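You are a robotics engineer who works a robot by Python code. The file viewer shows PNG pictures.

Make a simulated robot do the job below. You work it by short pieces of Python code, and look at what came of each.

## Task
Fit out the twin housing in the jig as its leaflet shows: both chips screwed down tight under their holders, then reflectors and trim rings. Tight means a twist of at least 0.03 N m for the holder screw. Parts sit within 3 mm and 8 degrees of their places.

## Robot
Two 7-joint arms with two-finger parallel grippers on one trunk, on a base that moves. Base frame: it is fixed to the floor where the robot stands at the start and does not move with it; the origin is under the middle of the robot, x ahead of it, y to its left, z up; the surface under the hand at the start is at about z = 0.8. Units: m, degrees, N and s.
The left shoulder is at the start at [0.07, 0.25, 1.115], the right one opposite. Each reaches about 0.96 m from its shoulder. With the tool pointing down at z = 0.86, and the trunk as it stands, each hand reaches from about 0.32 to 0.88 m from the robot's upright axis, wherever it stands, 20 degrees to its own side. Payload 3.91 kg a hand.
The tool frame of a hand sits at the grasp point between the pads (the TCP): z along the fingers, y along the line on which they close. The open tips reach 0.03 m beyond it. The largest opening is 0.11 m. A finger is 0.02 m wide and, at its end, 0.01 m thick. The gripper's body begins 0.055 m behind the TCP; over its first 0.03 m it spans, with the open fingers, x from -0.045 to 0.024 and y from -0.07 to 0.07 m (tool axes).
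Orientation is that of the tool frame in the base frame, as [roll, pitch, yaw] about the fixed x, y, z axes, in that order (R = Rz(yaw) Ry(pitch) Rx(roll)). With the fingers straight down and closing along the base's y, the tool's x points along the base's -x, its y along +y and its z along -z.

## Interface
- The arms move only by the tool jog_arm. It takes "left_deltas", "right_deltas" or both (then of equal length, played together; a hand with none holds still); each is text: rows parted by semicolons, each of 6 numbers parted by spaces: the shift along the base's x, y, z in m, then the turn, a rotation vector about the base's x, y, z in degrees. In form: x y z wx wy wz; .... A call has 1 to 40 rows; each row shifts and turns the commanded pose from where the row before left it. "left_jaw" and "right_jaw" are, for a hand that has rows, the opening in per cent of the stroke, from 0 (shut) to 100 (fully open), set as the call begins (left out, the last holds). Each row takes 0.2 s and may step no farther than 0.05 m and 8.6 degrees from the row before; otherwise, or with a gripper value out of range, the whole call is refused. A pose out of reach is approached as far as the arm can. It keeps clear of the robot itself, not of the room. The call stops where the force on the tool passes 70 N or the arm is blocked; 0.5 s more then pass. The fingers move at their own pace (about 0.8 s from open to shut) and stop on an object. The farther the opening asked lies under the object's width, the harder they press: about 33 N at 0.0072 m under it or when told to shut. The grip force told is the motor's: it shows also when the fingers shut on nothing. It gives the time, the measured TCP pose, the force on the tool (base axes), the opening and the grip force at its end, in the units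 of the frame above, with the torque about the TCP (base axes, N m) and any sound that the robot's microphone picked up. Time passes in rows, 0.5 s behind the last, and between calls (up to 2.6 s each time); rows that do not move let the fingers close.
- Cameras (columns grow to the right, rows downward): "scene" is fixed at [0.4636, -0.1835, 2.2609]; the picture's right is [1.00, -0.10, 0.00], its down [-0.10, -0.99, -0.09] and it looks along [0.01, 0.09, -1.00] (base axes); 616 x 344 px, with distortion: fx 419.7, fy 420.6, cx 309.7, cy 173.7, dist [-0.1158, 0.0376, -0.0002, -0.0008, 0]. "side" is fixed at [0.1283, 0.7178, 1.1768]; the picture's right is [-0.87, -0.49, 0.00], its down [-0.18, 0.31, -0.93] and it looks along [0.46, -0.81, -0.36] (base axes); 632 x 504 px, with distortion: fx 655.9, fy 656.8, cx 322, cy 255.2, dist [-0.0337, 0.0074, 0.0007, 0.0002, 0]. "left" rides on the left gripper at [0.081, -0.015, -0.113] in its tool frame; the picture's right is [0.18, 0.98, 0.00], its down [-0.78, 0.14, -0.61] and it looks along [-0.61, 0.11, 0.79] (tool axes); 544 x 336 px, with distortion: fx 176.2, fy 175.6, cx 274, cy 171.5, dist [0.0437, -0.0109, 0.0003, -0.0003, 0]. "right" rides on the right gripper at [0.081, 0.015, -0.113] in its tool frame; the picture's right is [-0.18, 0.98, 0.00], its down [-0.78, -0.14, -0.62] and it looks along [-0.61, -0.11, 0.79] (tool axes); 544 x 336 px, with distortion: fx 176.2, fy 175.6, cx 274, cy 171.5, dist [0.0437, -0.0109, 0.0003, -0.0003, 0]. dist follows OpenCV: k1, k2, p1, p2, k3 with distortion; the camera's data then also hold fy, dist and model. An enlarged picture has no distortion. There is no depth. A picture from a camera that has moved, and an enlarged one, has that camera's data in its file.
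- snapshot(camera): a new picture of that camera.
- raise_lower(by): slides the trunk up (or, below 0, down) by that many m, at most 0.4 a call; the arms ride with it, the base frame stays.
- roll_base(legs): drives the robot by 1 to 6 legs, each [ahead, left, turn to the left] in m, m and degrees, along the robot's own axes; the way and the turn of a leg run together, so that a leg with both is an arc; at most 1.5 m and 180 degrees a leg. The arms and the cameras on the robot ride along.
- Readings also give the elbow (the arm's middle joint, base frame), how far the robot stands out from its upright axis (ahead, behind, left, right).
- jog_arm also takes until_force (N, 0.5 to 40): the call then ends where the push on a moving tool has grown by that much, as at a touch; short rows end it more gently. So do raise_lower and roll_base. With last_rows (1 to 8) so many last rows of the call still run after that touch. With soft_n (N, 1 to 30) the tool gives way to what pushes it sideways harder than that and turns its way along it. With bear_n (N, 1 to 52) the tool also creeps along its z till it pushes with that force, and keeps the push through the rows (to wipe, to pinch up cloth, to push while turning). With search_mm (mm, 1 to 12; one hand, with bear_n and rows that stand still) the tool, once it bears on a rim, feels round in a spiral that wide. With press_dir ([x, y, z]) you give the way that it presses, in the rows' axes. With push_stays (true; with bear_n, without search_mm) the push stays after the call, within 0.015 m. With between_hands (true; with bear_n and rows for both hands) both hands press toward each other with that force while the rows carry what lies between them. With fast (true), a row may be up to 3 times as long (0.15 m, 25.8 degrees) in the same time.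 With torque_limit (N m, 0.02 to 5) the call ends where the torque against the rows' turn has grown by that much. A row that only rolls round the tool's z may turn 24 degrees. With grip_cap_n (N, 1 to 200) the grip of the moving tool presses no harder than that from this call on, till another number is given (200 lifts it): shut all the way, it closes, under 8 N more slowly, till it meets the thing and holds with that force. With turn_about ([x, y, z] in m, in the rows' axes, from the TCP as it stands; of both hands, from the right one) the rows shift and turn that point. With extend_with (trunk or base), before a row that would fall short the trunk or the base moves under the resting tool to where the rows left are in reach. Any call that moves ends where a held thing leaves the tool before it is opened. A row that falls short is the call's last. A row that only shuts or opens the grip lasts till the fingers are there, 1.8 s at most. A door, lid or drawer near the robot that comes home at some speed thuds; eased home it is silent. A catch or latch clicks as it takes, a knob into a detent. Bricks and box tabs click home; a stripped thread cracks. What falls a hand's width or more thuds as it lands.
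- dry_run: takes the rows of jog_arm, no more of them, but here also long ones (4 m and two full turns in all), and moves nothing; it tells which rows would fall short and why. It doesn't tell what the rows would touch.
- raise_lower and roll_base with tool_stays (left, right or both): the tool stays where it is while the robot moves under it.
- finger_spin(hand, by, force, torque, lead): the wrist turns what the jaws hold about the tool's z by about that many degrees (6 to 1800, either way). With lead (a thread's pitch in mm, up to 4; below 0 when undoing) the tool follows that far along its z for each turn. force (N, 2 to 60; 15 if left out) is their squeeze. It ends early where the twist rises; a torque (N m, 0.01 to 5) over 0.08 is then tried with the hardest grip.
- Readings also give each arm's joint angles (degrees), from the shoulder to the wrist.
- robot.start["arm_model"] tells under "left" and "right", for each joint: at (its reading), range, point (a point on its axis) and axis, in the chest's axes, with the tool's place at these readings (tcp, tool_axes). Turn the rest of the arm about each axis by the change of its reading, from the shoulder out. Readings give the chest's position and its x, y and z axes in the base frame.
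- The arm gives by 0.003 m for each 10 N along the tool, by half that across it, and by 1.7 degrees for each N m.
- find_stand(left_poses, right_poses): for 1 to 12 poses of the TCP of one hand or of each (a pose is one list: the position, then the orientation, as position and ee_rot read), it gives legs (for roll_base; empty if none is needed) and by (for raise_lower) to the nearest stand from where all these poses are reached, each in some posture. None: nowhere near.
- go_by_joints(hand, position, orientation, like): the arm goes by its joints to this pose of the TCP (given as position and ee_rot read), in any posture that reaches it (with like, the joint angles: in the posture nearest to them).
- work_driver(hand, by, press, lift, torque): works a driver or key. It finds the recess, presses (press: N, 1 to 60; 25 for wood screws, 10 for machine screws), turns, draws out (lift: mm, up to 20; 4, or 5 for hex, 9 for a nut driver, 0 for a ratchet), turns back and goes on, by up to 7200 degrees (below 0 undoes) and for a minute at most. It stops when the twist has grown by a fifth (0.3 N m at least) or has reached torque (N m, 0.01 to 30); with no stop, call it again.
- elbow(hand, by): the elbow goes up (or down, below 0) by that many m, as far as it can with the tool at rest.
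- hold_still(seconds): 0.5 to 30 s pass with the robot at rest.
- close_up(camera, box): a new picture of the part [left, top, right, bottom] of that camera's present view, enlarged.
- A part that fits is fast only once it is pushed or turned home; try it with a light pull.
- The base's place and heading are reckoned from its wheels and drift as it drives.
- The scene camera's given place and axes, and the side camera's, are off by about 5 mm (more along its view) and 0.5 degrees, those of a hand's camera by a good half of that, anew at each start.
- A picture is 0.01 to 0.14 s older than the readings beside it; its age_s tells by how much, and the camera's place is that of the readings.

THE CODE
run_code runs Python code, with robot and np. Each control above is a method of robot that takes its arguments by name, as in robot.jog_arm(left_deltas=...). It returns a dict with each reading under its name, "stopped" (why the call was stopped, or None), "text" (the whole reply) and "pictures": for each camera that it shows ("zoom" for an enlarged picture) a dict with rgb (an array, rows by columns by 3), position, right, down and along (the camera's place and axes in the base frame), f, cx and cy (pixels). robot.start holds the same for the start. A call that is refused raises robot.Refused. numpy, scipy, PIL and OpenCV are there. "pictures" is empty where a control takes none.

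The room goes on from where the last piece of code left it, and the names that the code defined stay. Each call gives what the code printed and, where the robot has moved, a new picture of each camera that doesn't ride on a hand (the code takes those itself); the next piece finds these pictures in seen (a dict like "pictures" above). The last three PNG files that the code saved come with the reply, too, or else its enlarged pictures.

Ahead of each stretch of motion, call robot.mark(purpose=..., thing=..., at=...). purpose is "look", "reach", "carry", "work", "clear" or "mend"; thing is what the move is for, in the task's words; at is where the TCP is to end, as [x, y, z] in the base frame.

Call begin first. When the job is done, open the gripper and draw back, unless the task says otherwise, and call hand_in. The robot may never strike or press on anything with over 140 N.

Request:
begin()

```text
The code runs in /workdir/runs/start0.
time_s: 0.0
left_position: [0.5445, 0.2206, 1.1517]
left_ee_rot: [179.9, -0.1, -180.0]
left_force: [-0.6, 0.3, -0.2]
left_moment: [0.03, -0.03, -0.02]
left_grip_width: 0.1099
left_grasp_force: 0.0
left_joint angles: [101.3, 42.8, -69.9, 100.6, -75.7, 115.2, -117.5]
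left_elbow: [0.3695, 0.5077, 1.1818]
right_position: [0.4479, -0.2204, 1.1044]
right_ee_rot: [180.0, 0.0, -179.9]
right_force: [0.7, -0.9, -0.4]
right_moment: [0.01, 0.03, 0.02]
right_grip_width: 0.1099
right_grasp_force: 0.1
right_joint angles: [91.9, 48.7, -60.9, 120.5, -72.4, 115.2, -103.9]
right_elbow: [0.3484, -0.5381, 1.1316]
trunk travel left (down, up): [-0.55, 0.39]
robot x, y, heading: [0.0003, -0.0052, 0.0]
stands out: [0.599, 0.29, 0.59, 0.62]
chest position: [0.005, -0.0006, 1.1158]
chest axes: [[1.0, 0.0, -0.0038], [0.0, 1.0, 0.0001], [0.0038, -0.0001, 1.0]]
at 0 s; pictures: scene, side
```

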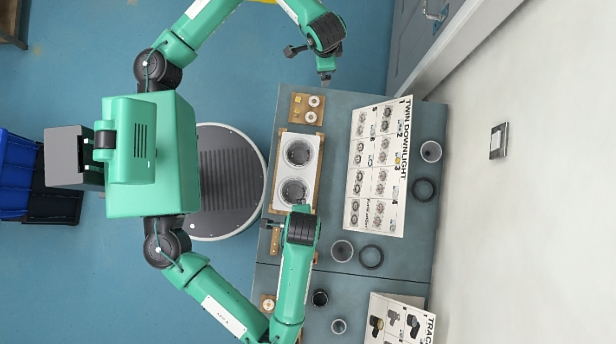

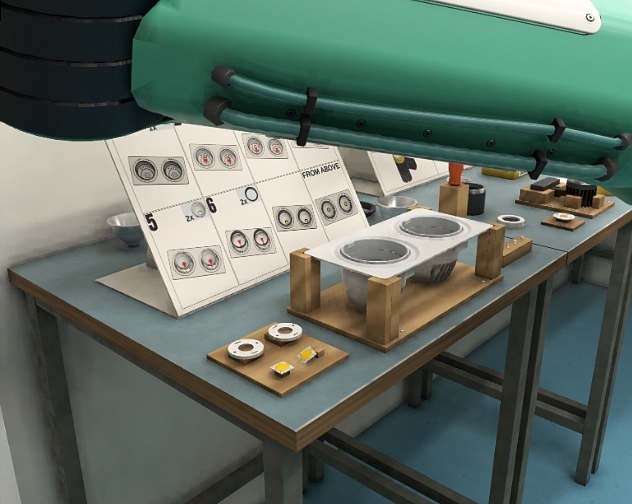

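```python
from PIL import Image
import cv2, os
print(robot.start.keys())
print(robot.start['arm_model'])
def save(p,name,scale=1):
    im=Image.fromarray(p['rgb'])
    if scale!=1: im=im.resize((int(im.width*scale),int(im.height*scale)),Image.LANCZOS)
    im.save(name)
r=robot.close_up(camera='scene',box=[335,85,425,245]); p=r['pictures']['zoom']; print(p['rgb'].shape,{k:v for k,v in p.items() if k!='rgb'})
Image.fromarray(p['rgb']).rotate(90,expand=True).save('leaf.png')
r=robot.snapshot(camera='left'); print(r['pictures'].keys()); L0=r['pictures']['left']; save(L0,'l0.png',2)
r=robot.snapshot(camera='right'); R0=r['pictures']['right']; save(R0,'r0.png',2)
print({k:v for k,v in R0.items() if k!='rgb'})
```

```text
dict_keys(['stopped', 'text', 'time_s', 'left_position', 'left_ee_rot', 'left_force', 'left_moment', 'left_grip_width', 'left_grasp_force', 'left_joint angles', 'left_elbow', 'right_position', 'right_ee_rot', 'right_force', 'right_moment', 'right_grip_width', 'right_grasp_force', 'right_joint angles', 'right_elbow', 'trunk travel left (down, up)', 'robot x, y, heading', 'stands out', 'chest position', 'chest axes', 'pictures', 'arm_model'])
{'left': {'at': [101.26, 42.75, -69.89, 100.56, -75.72, 115.21, -117.49], 'range': [[-66.0, 170.0], [-23.0, 147.0], [-147.0, 147.0], [2.0, 144.0], [-164.0, 164.0], [-115.0, 115.0], [-172.0, 172.0]], 'point': [[0.0658, 0.1745, 0.0006], [0.0658, 0.2501, 0.0006], [0.1521, 0.3315, 0.0181], [0.3647, 0.5078, 0.0683], [0.43, 0.4237, 0.1237], [0.5344, 0.2218, 0.2317], [0.5348, 0.2218, 0.1767]], 'axis': [[0.0, -1.0, 0.0001], [-0.199, 0.0001, 0.98], [-0.7196, -0.6788, -0.1461], [0.4157, -0.2526, -0.8737], [-0.4149, 0.8022, -0.4293], [0.8869, 0.462, 0.0062], [-0.0072, 0.0004, 1.0]], 'slides': [False, False, False, False, False, False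, False], 'tcp': [0.5358, 0.2217, 0.0417], 'tool_axes': [[-1.0, -0.0003, -0.0072], [-0.0003, 1.0, -0.0004], [0.0072, -0.0004, -1.0]]}, 'right': {'at': [91.89, 48.7, -60.95, 120.53, -72.4, 115.17, -103.92], 'range': [[-66.0, 170.0], [-23.0, 147.0], [-147.0, 147.0], [2.0, 144.0], [-164.0, 164.0], [-115.0, 115.0], [-172.0, 172.0]], 'point': [[0.0658, -0.1743, 0.0006], [0.0658, -0.2499, 0.0006], [0.1449, -0.3401, 0.0035], [0.3424, -0.5389, 0.0205], [0.3857, -0.4419, 0.0766], [0.4397, -0.2209, 0.1839], [0.4401, -0.2209, 0.1289]], 'axis': [[0.0, -1.0, 0.0001], [0.0368, -0.0001, -0.9993], [0.6596, -0.7512, 0.0243], [-0.3967, -0.3205, 0.8602], [0.2148, 0.8786, 0.4264], [-0.9706, 0.2405, -0.0066], [0.0067, -0.0003, -1.0]], 'slides': [False, False, False, False, False, False, False], 'tcp': [0.441, -0.2209, -0.0061], 'tool_axes': [[-1.0, 0.0, -0.0067], [0.0, 1.0, -0.0003], [0.0067, -0.0003, -1.0]]}}
(346, 616, 3) {'position': array([ 0.4636, -0.1835,  2.2609]), 'right': array([ 0.9953, -0.0968,  0.    ]), 'down': array([-0.0964, -0.9914, -0.0885]), 'along': array([ 0.0086,  0.0881, -0.9961]), 'f': 898.8, 'cx': 155.5, 'cy': 192.2, 'age_s': 0.103}
dict_keys(['left'])
{'position': array([ 0.3683, -0.2066,  1.2164]), 'right': array([1.775e-01, 9.841e-01, 1.000e-04]), 'down': array([ 0.776, -0.14 ,  0.615]), 'along': array([ 0.6052, -0.1091, -0.7885]), 'f': 176.2, 'cx': 274.0, 'cy': 171.5, 'fy': 175.6, 'dist': array([ 0.0437, -0.0109,  0.0003, -0.0003,  0.    ]), 'model': 'radial', 'age_s': 0.125}
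at 0 s; pictures: leaf.png, l0.png, r0.png
```

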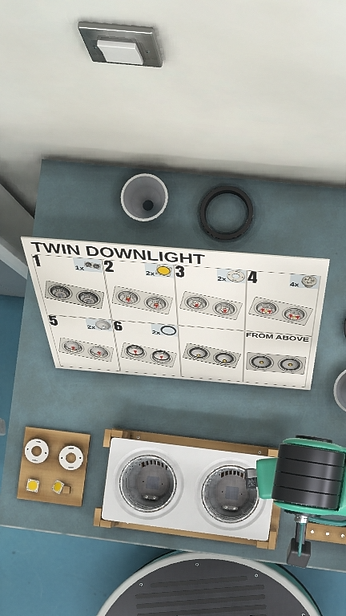

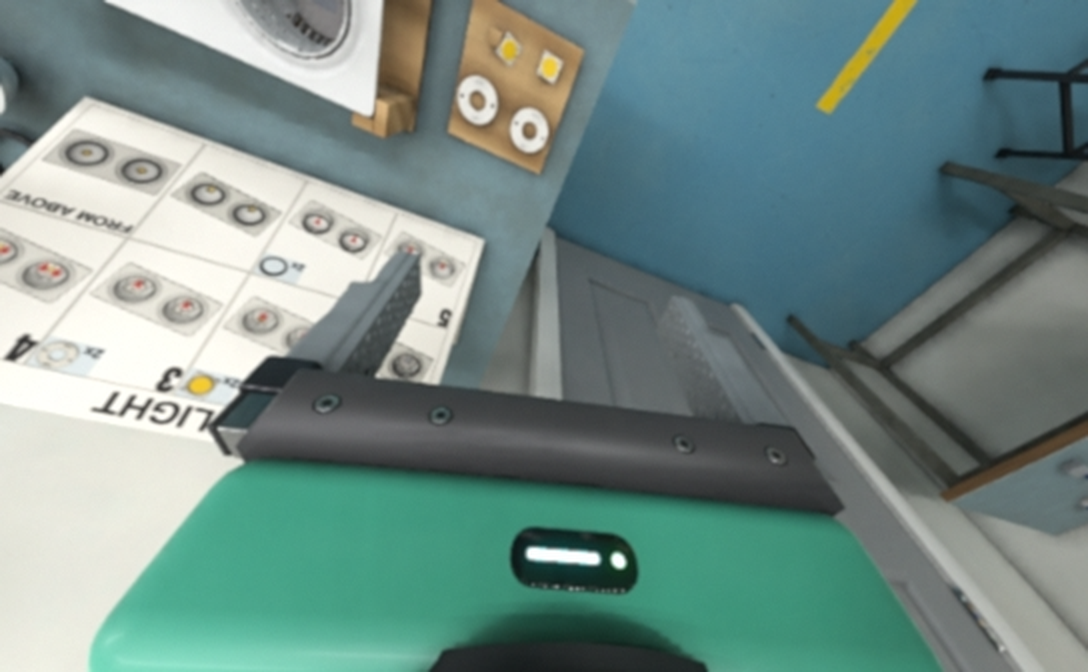

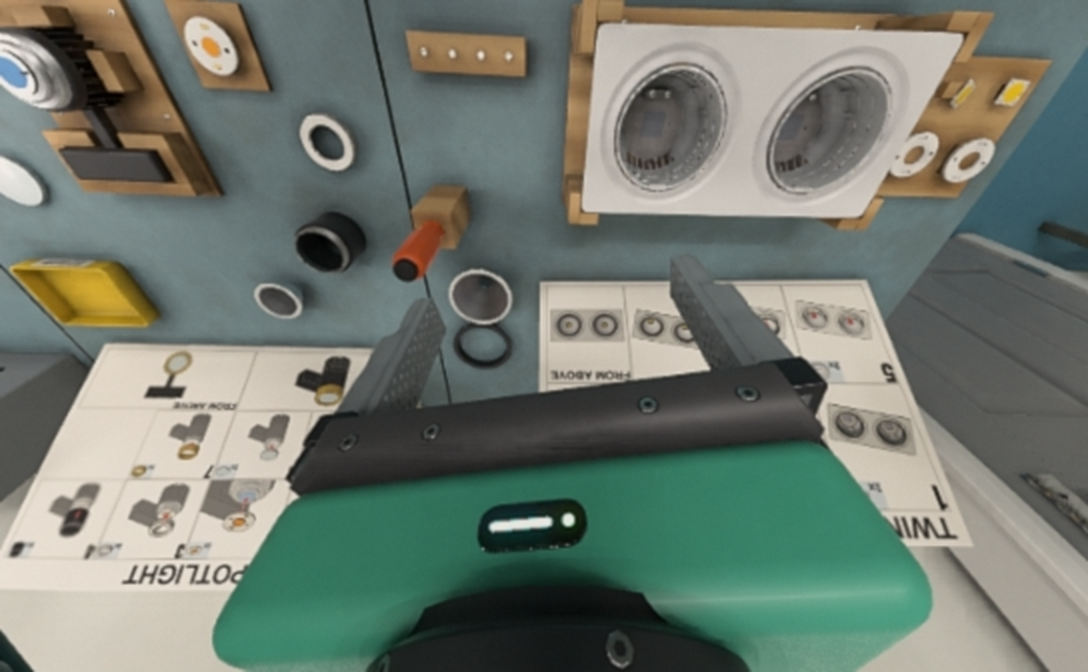

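```python
def zoom(cam,box,name=None,rot=0,scale=1):
    r=robot.close_up(camera=cam,box=box); p=r['pictures']['zoom']
    if name:
        im=Image.fromarray(p['rgb'])
        if rot: im=im.rotate(rot,expand=True)
        if scale!=1: im=im.resize((int(im.width*scale),int(im.height*scale)),Image.LANCZOS)
        im.save(name)
    return p
a=zoom('scene',[330,95,430,151],'a.png',90,2)
a=zoom('scene',[330,140,430,196],'b.png',90,2)
a=zoom('scene',[325,185,425,241],'c.png',90,2)
```

```text
at 0 s; pictures: a.png, b.png, c.png
```

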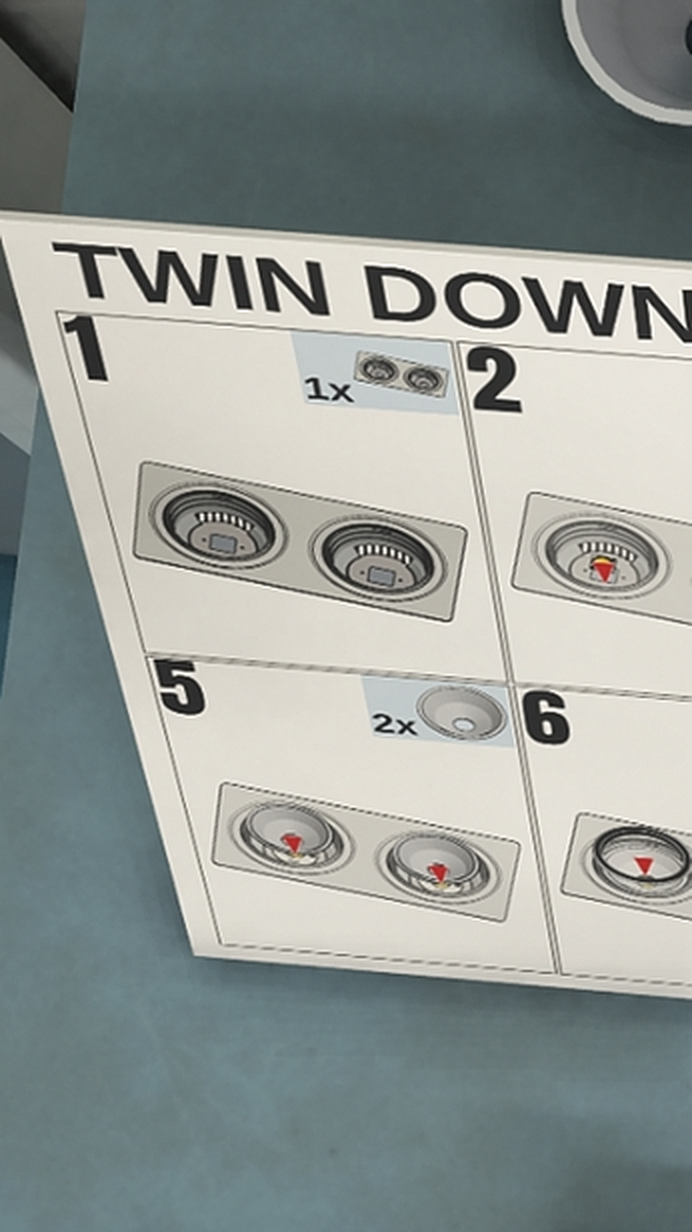

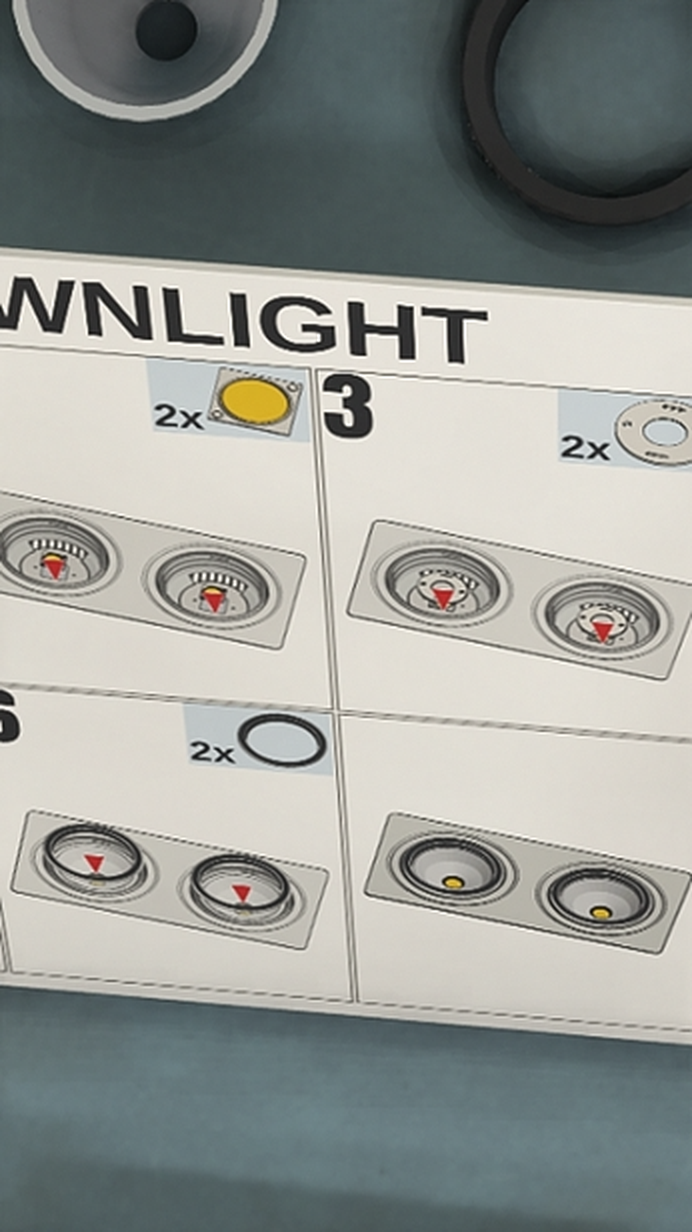

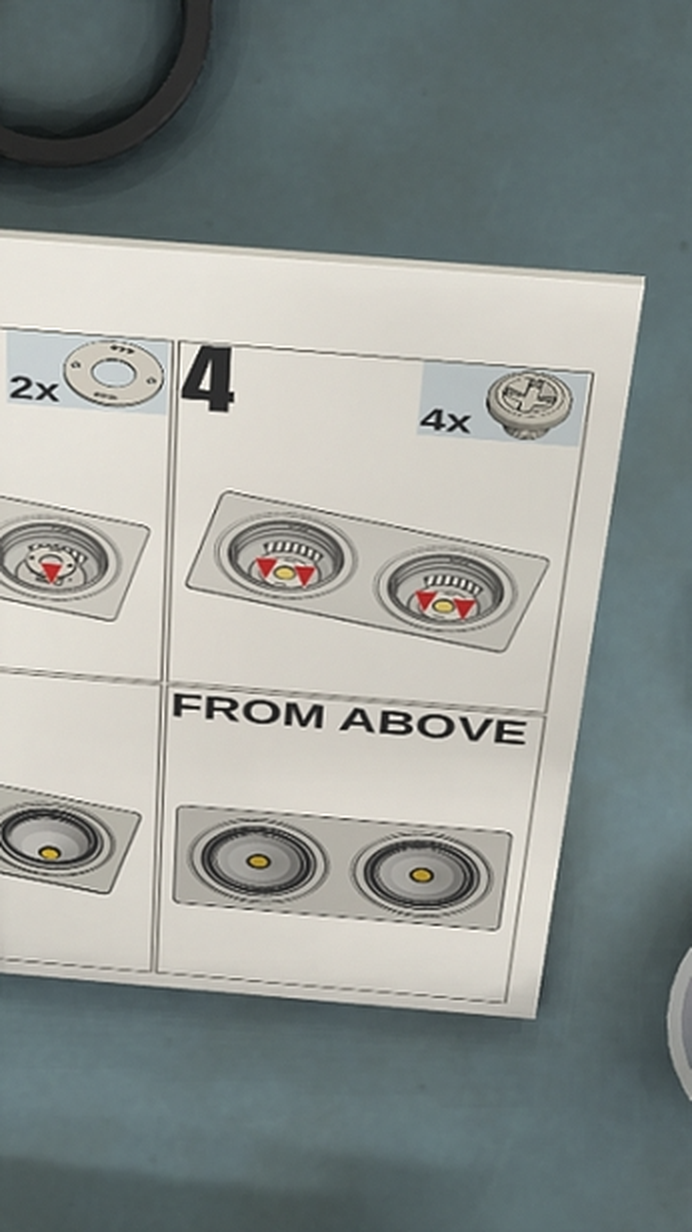

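```python
a=zoom('side',[110,120,250,300],'a.png',0,2)
a=zoom('side',[220,120,380,280],'b.png',0,2)
S_tray=zoom('side',[210,305,350,405],'c.png',0,2)
```

```text
at 0 s; pictures: a.png, b.png, c.png
```

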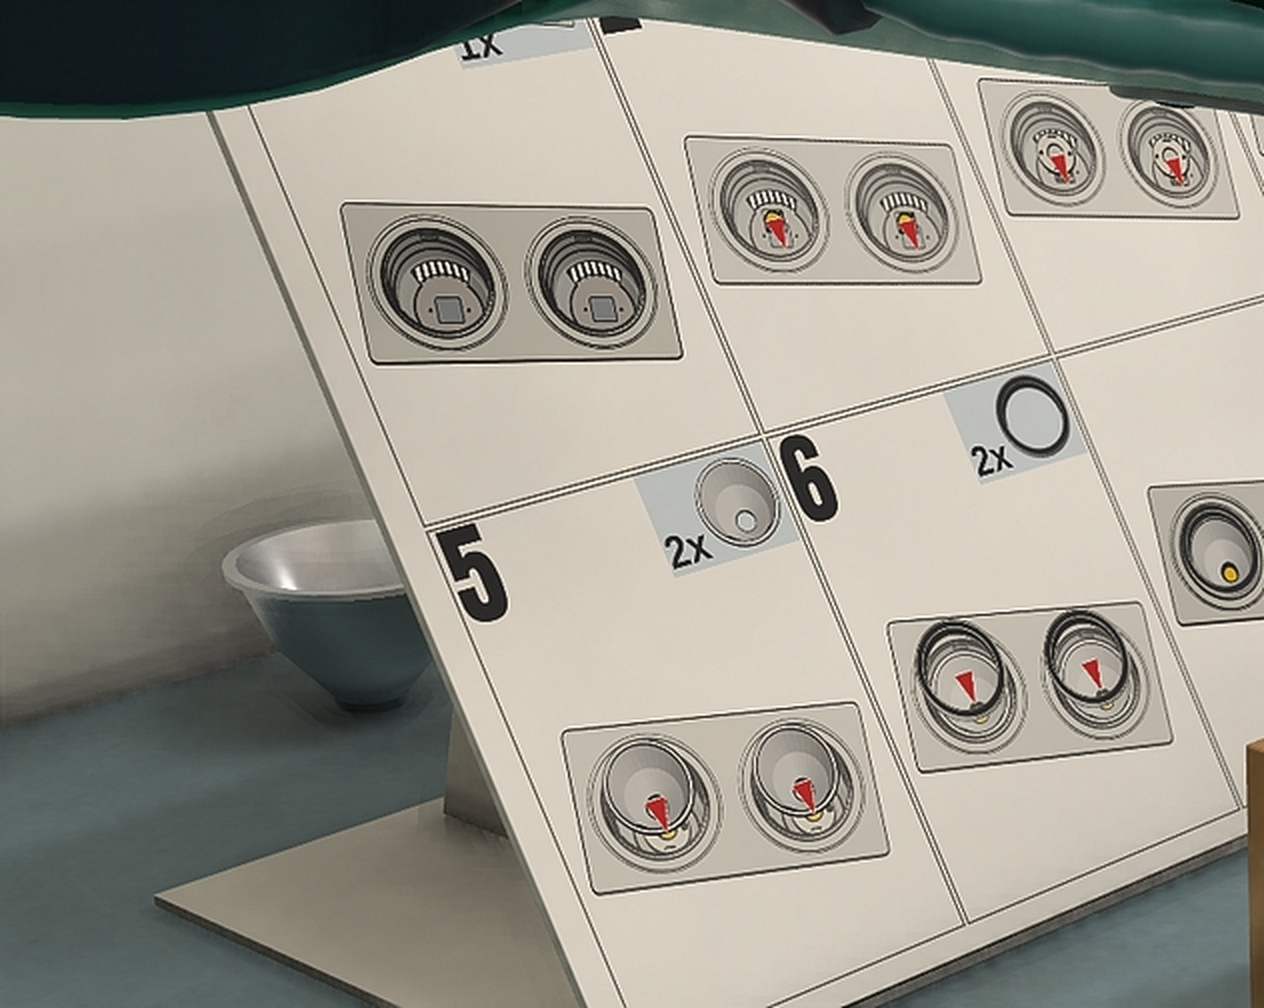

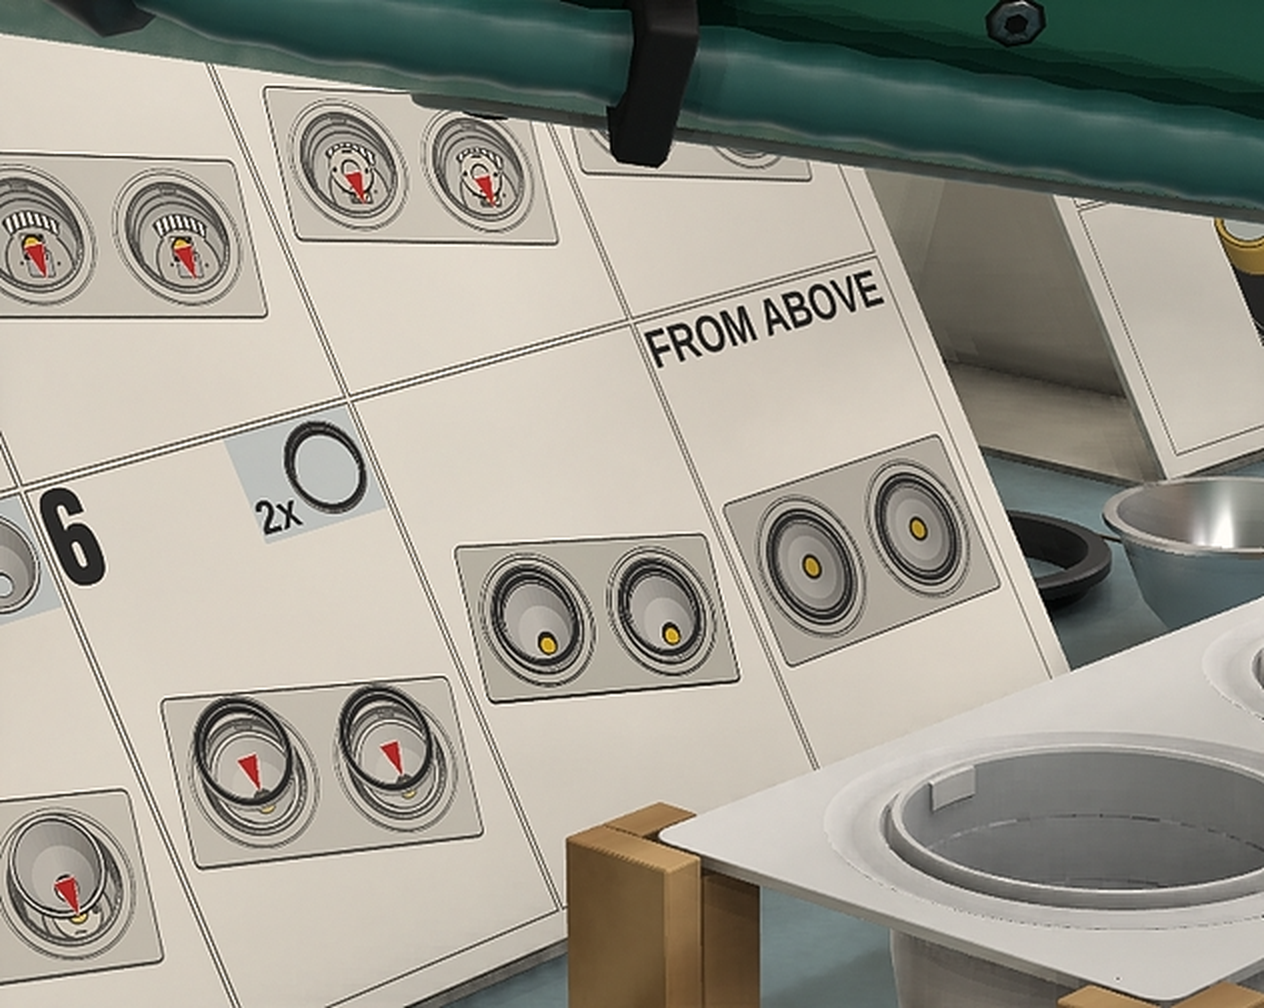

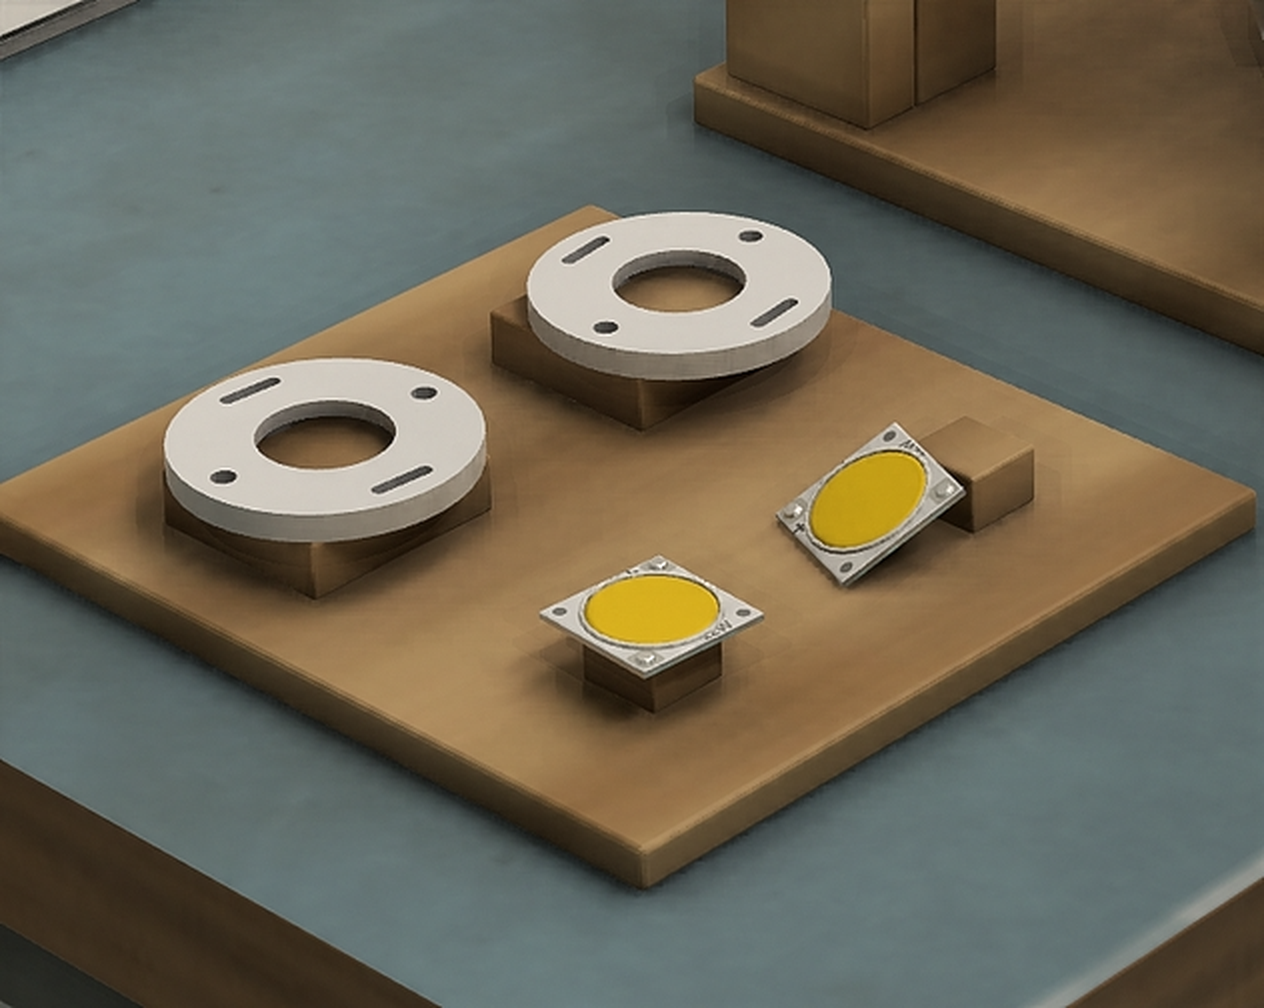

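```python
Z={}
Z['scene_tray']=zoom('scene',[262,80,362,136],'a.png',0,2)
Z['scene_hous']=zoom('scene',[250,128,352,186],'b.png',0,2)
Z['scene_hous2']=zoom('scene',[245,165,347,222],'c.png',0,2)
for k,v in Z.items(): print(k,{kk:vv for kk,vv in v.items() if kk!='rgb'})
```

```text
scene_tray {'position': array([ 0.4636, -0.1835,  2.2609]), 'right': array([ 0.9953, -0.0968,  0.    ]), 'down': array([-0.0964, -0.9914, -0.0885]), 'along': array([ 0.0086,  0.0881, -0.9961]), 'f': 2566.6, 'cx': 293.5, 'cy': 576.4, 'age_s': 0.103}
scene_hous {'position': array([ 0.4636, -0.1835,  2.2609]), 'right': array([ 0.9953, -0.0968,  0.    ]), 'down': array([-0.0964, -0.9914, -0.0885]), 'along': array([ 0.0086,  0.0881, -0.9961]), 'f': 2506.4, 'cx': 360.1, 'cy': 273.2, 'age_s': 0.103}
scene_hous2 {'position': array([ 0.4636, -0.1835,  2.2609]), 'right': array([ 0.9953, -0.0968,  0.    ]), 'down': array([-0.0964, -0.9914, -0.0885]), 'along': array([ 0.0086,  0.0881, -0.9961]), 'f': 2525.1, 'cx': 390.8, 'cy': 53.8, 'age_s': 0.103}
at 0 s; pictures: a.png, b.png, c.png
```

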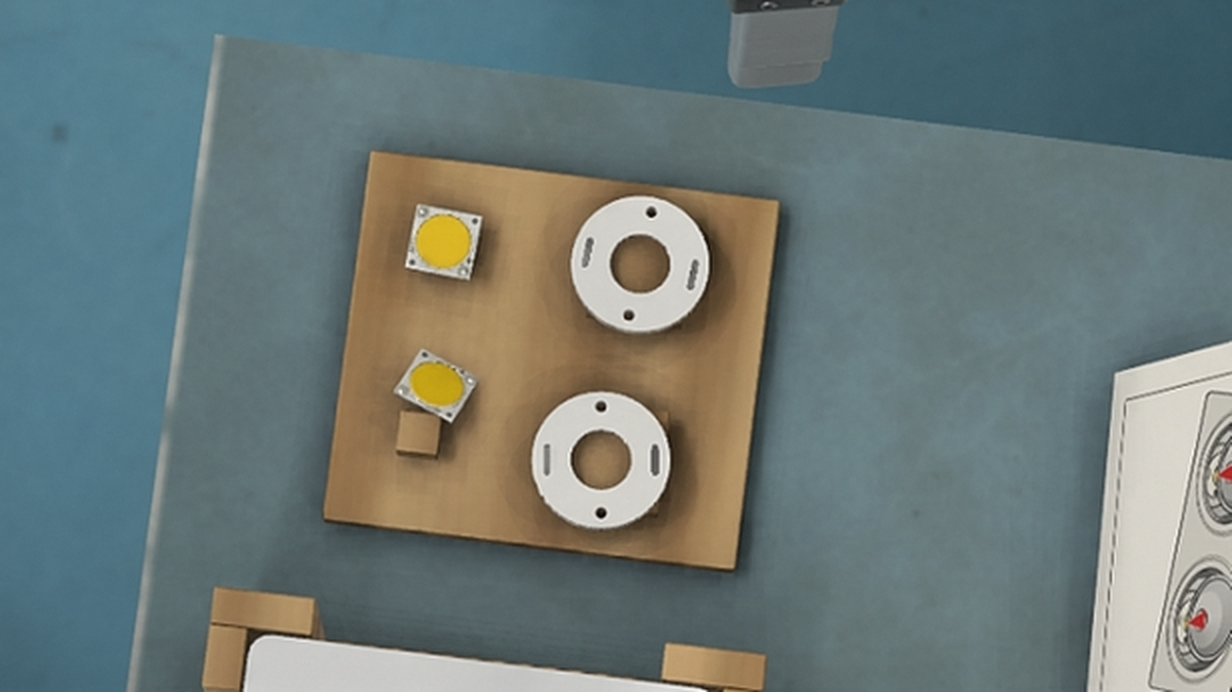

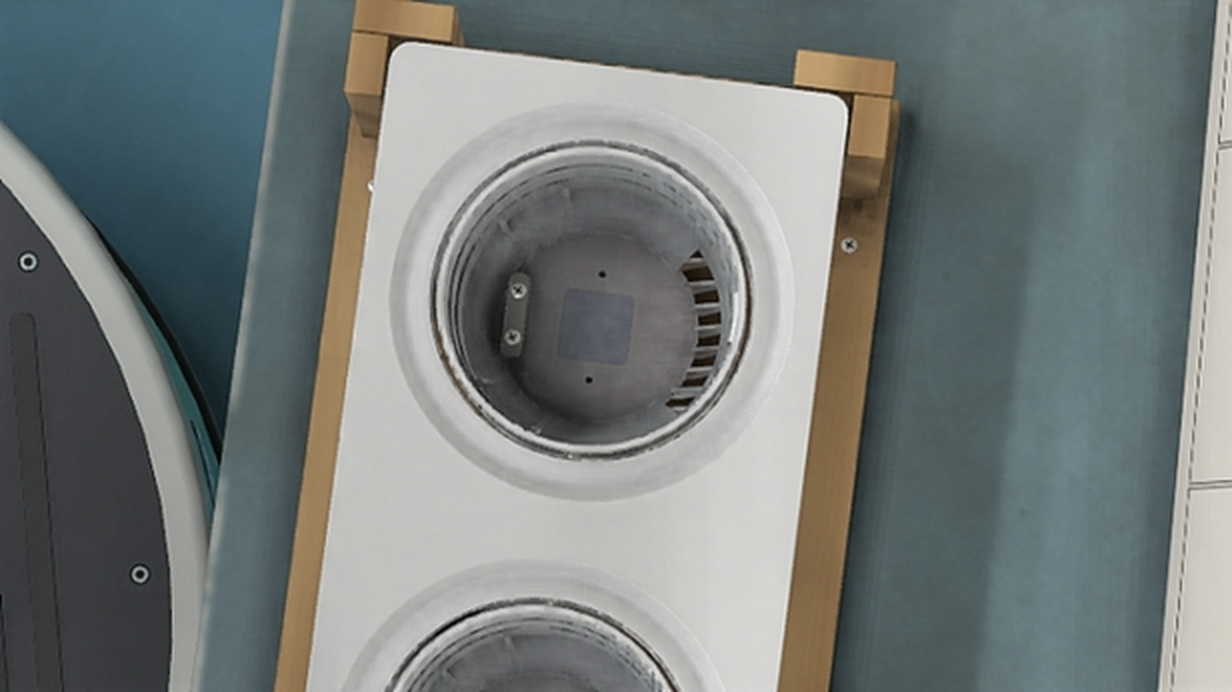

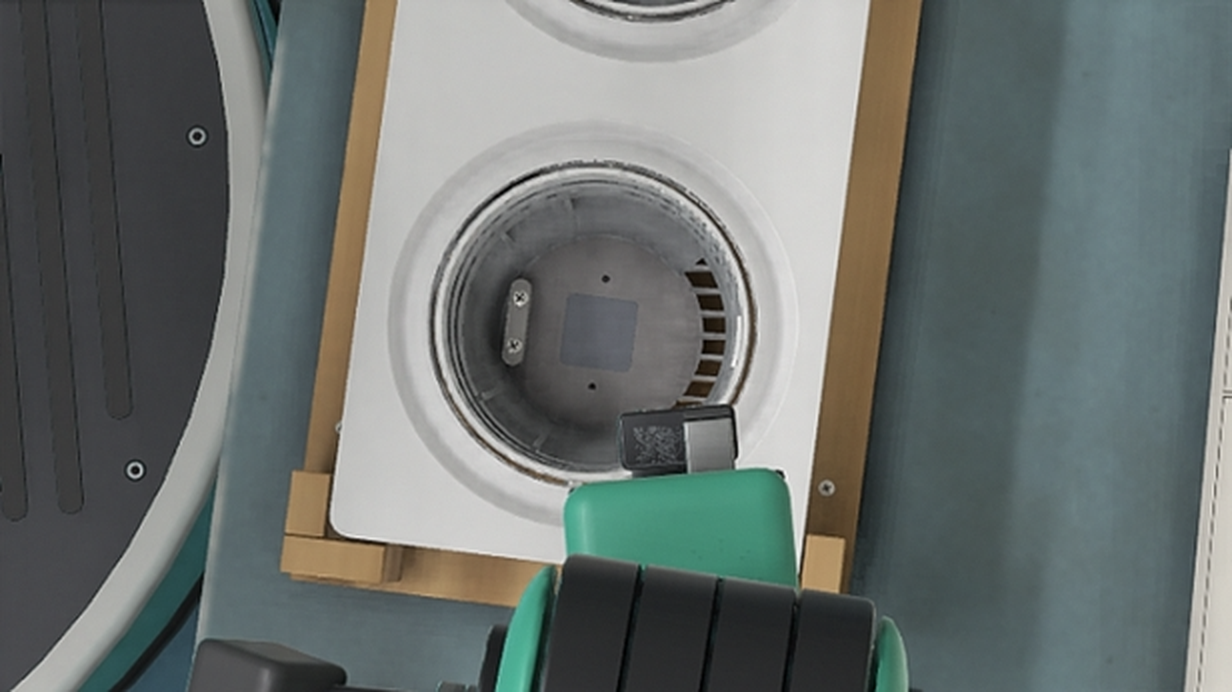

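```python
Z['r_h1']=zoom('right',[290,20,390,100],'a.png',0,2)
Z['r_scr']=zoom('right',[190,0,280,55],'b.png',0,2)
Z['r_drv']=zoom('right',[160,80,300,190],'c.png',0,2)
```

```text
at 0 s; pictures: a.png, b.png, c.png
```

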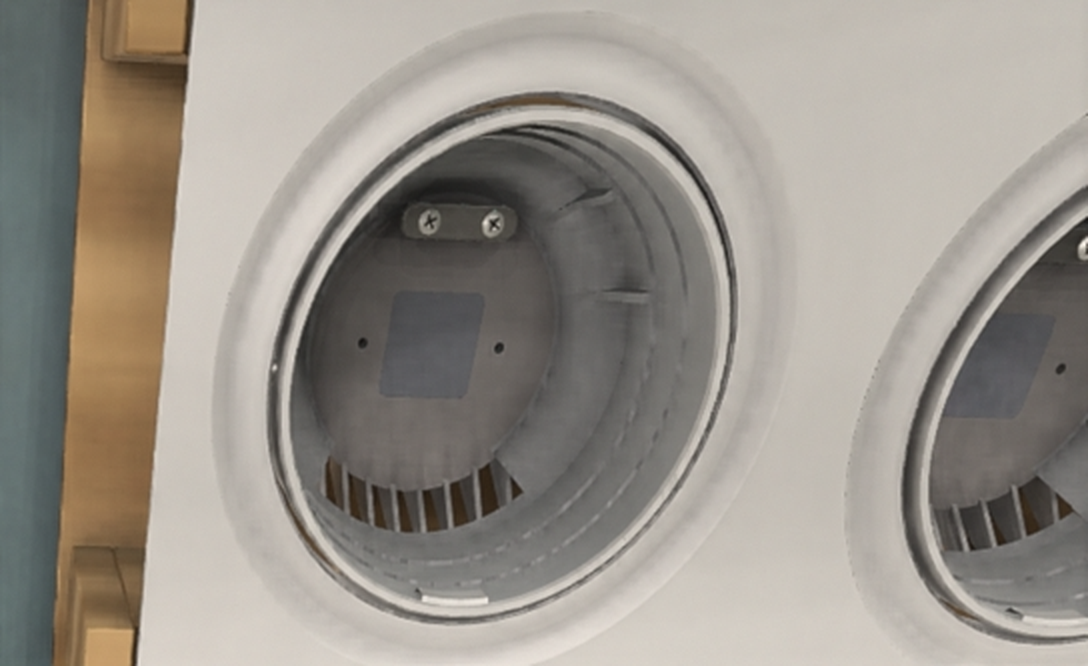

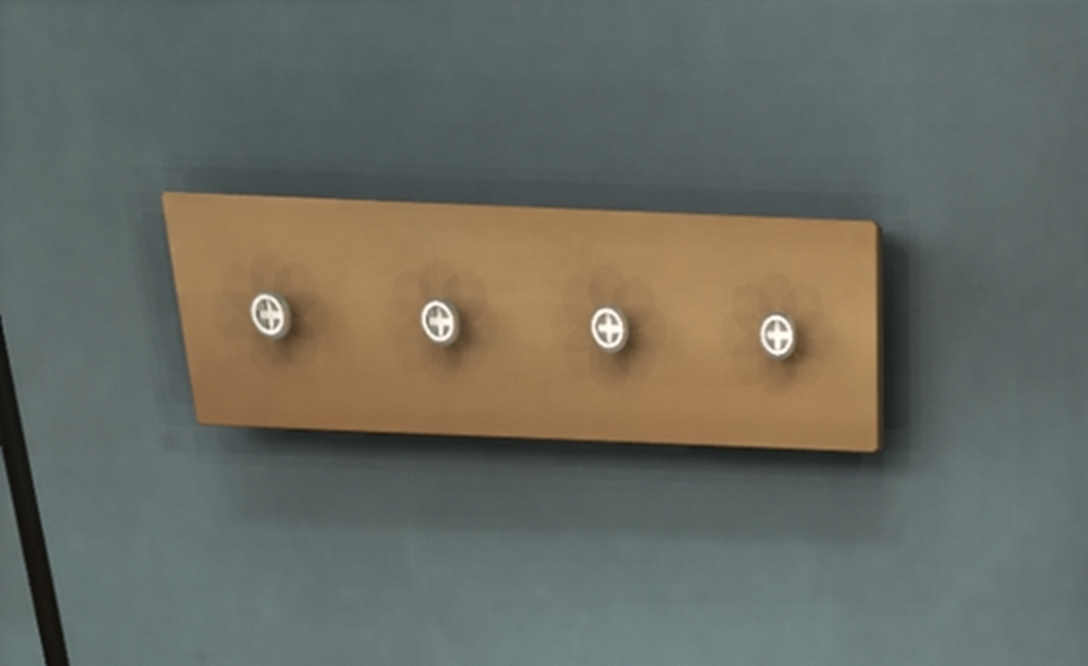

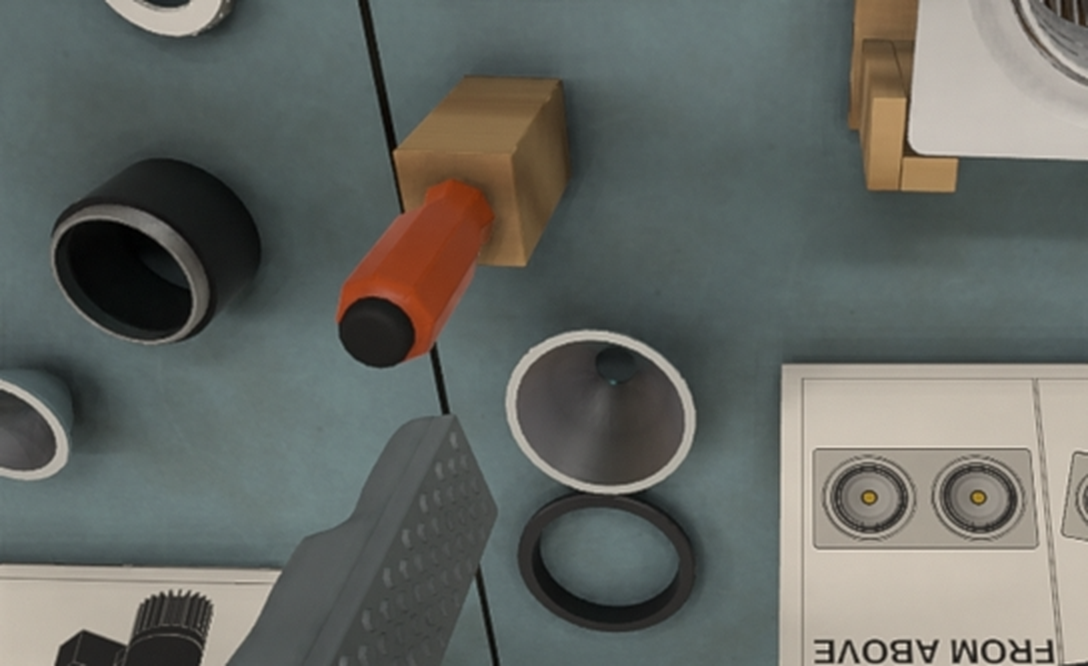

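```python
Z['s_drv']=zoom('side',[420,150,540,260],'a.png',0,2)
Z['s_hous']=zoom('side',[280,195,510,360],'b.png',0,2)
Z['s_chip']=zoom('side',[245,322,350,400],'c.png',0,2)
```

```text
at 0 s; pictures: a.png, b.png, c.png
```

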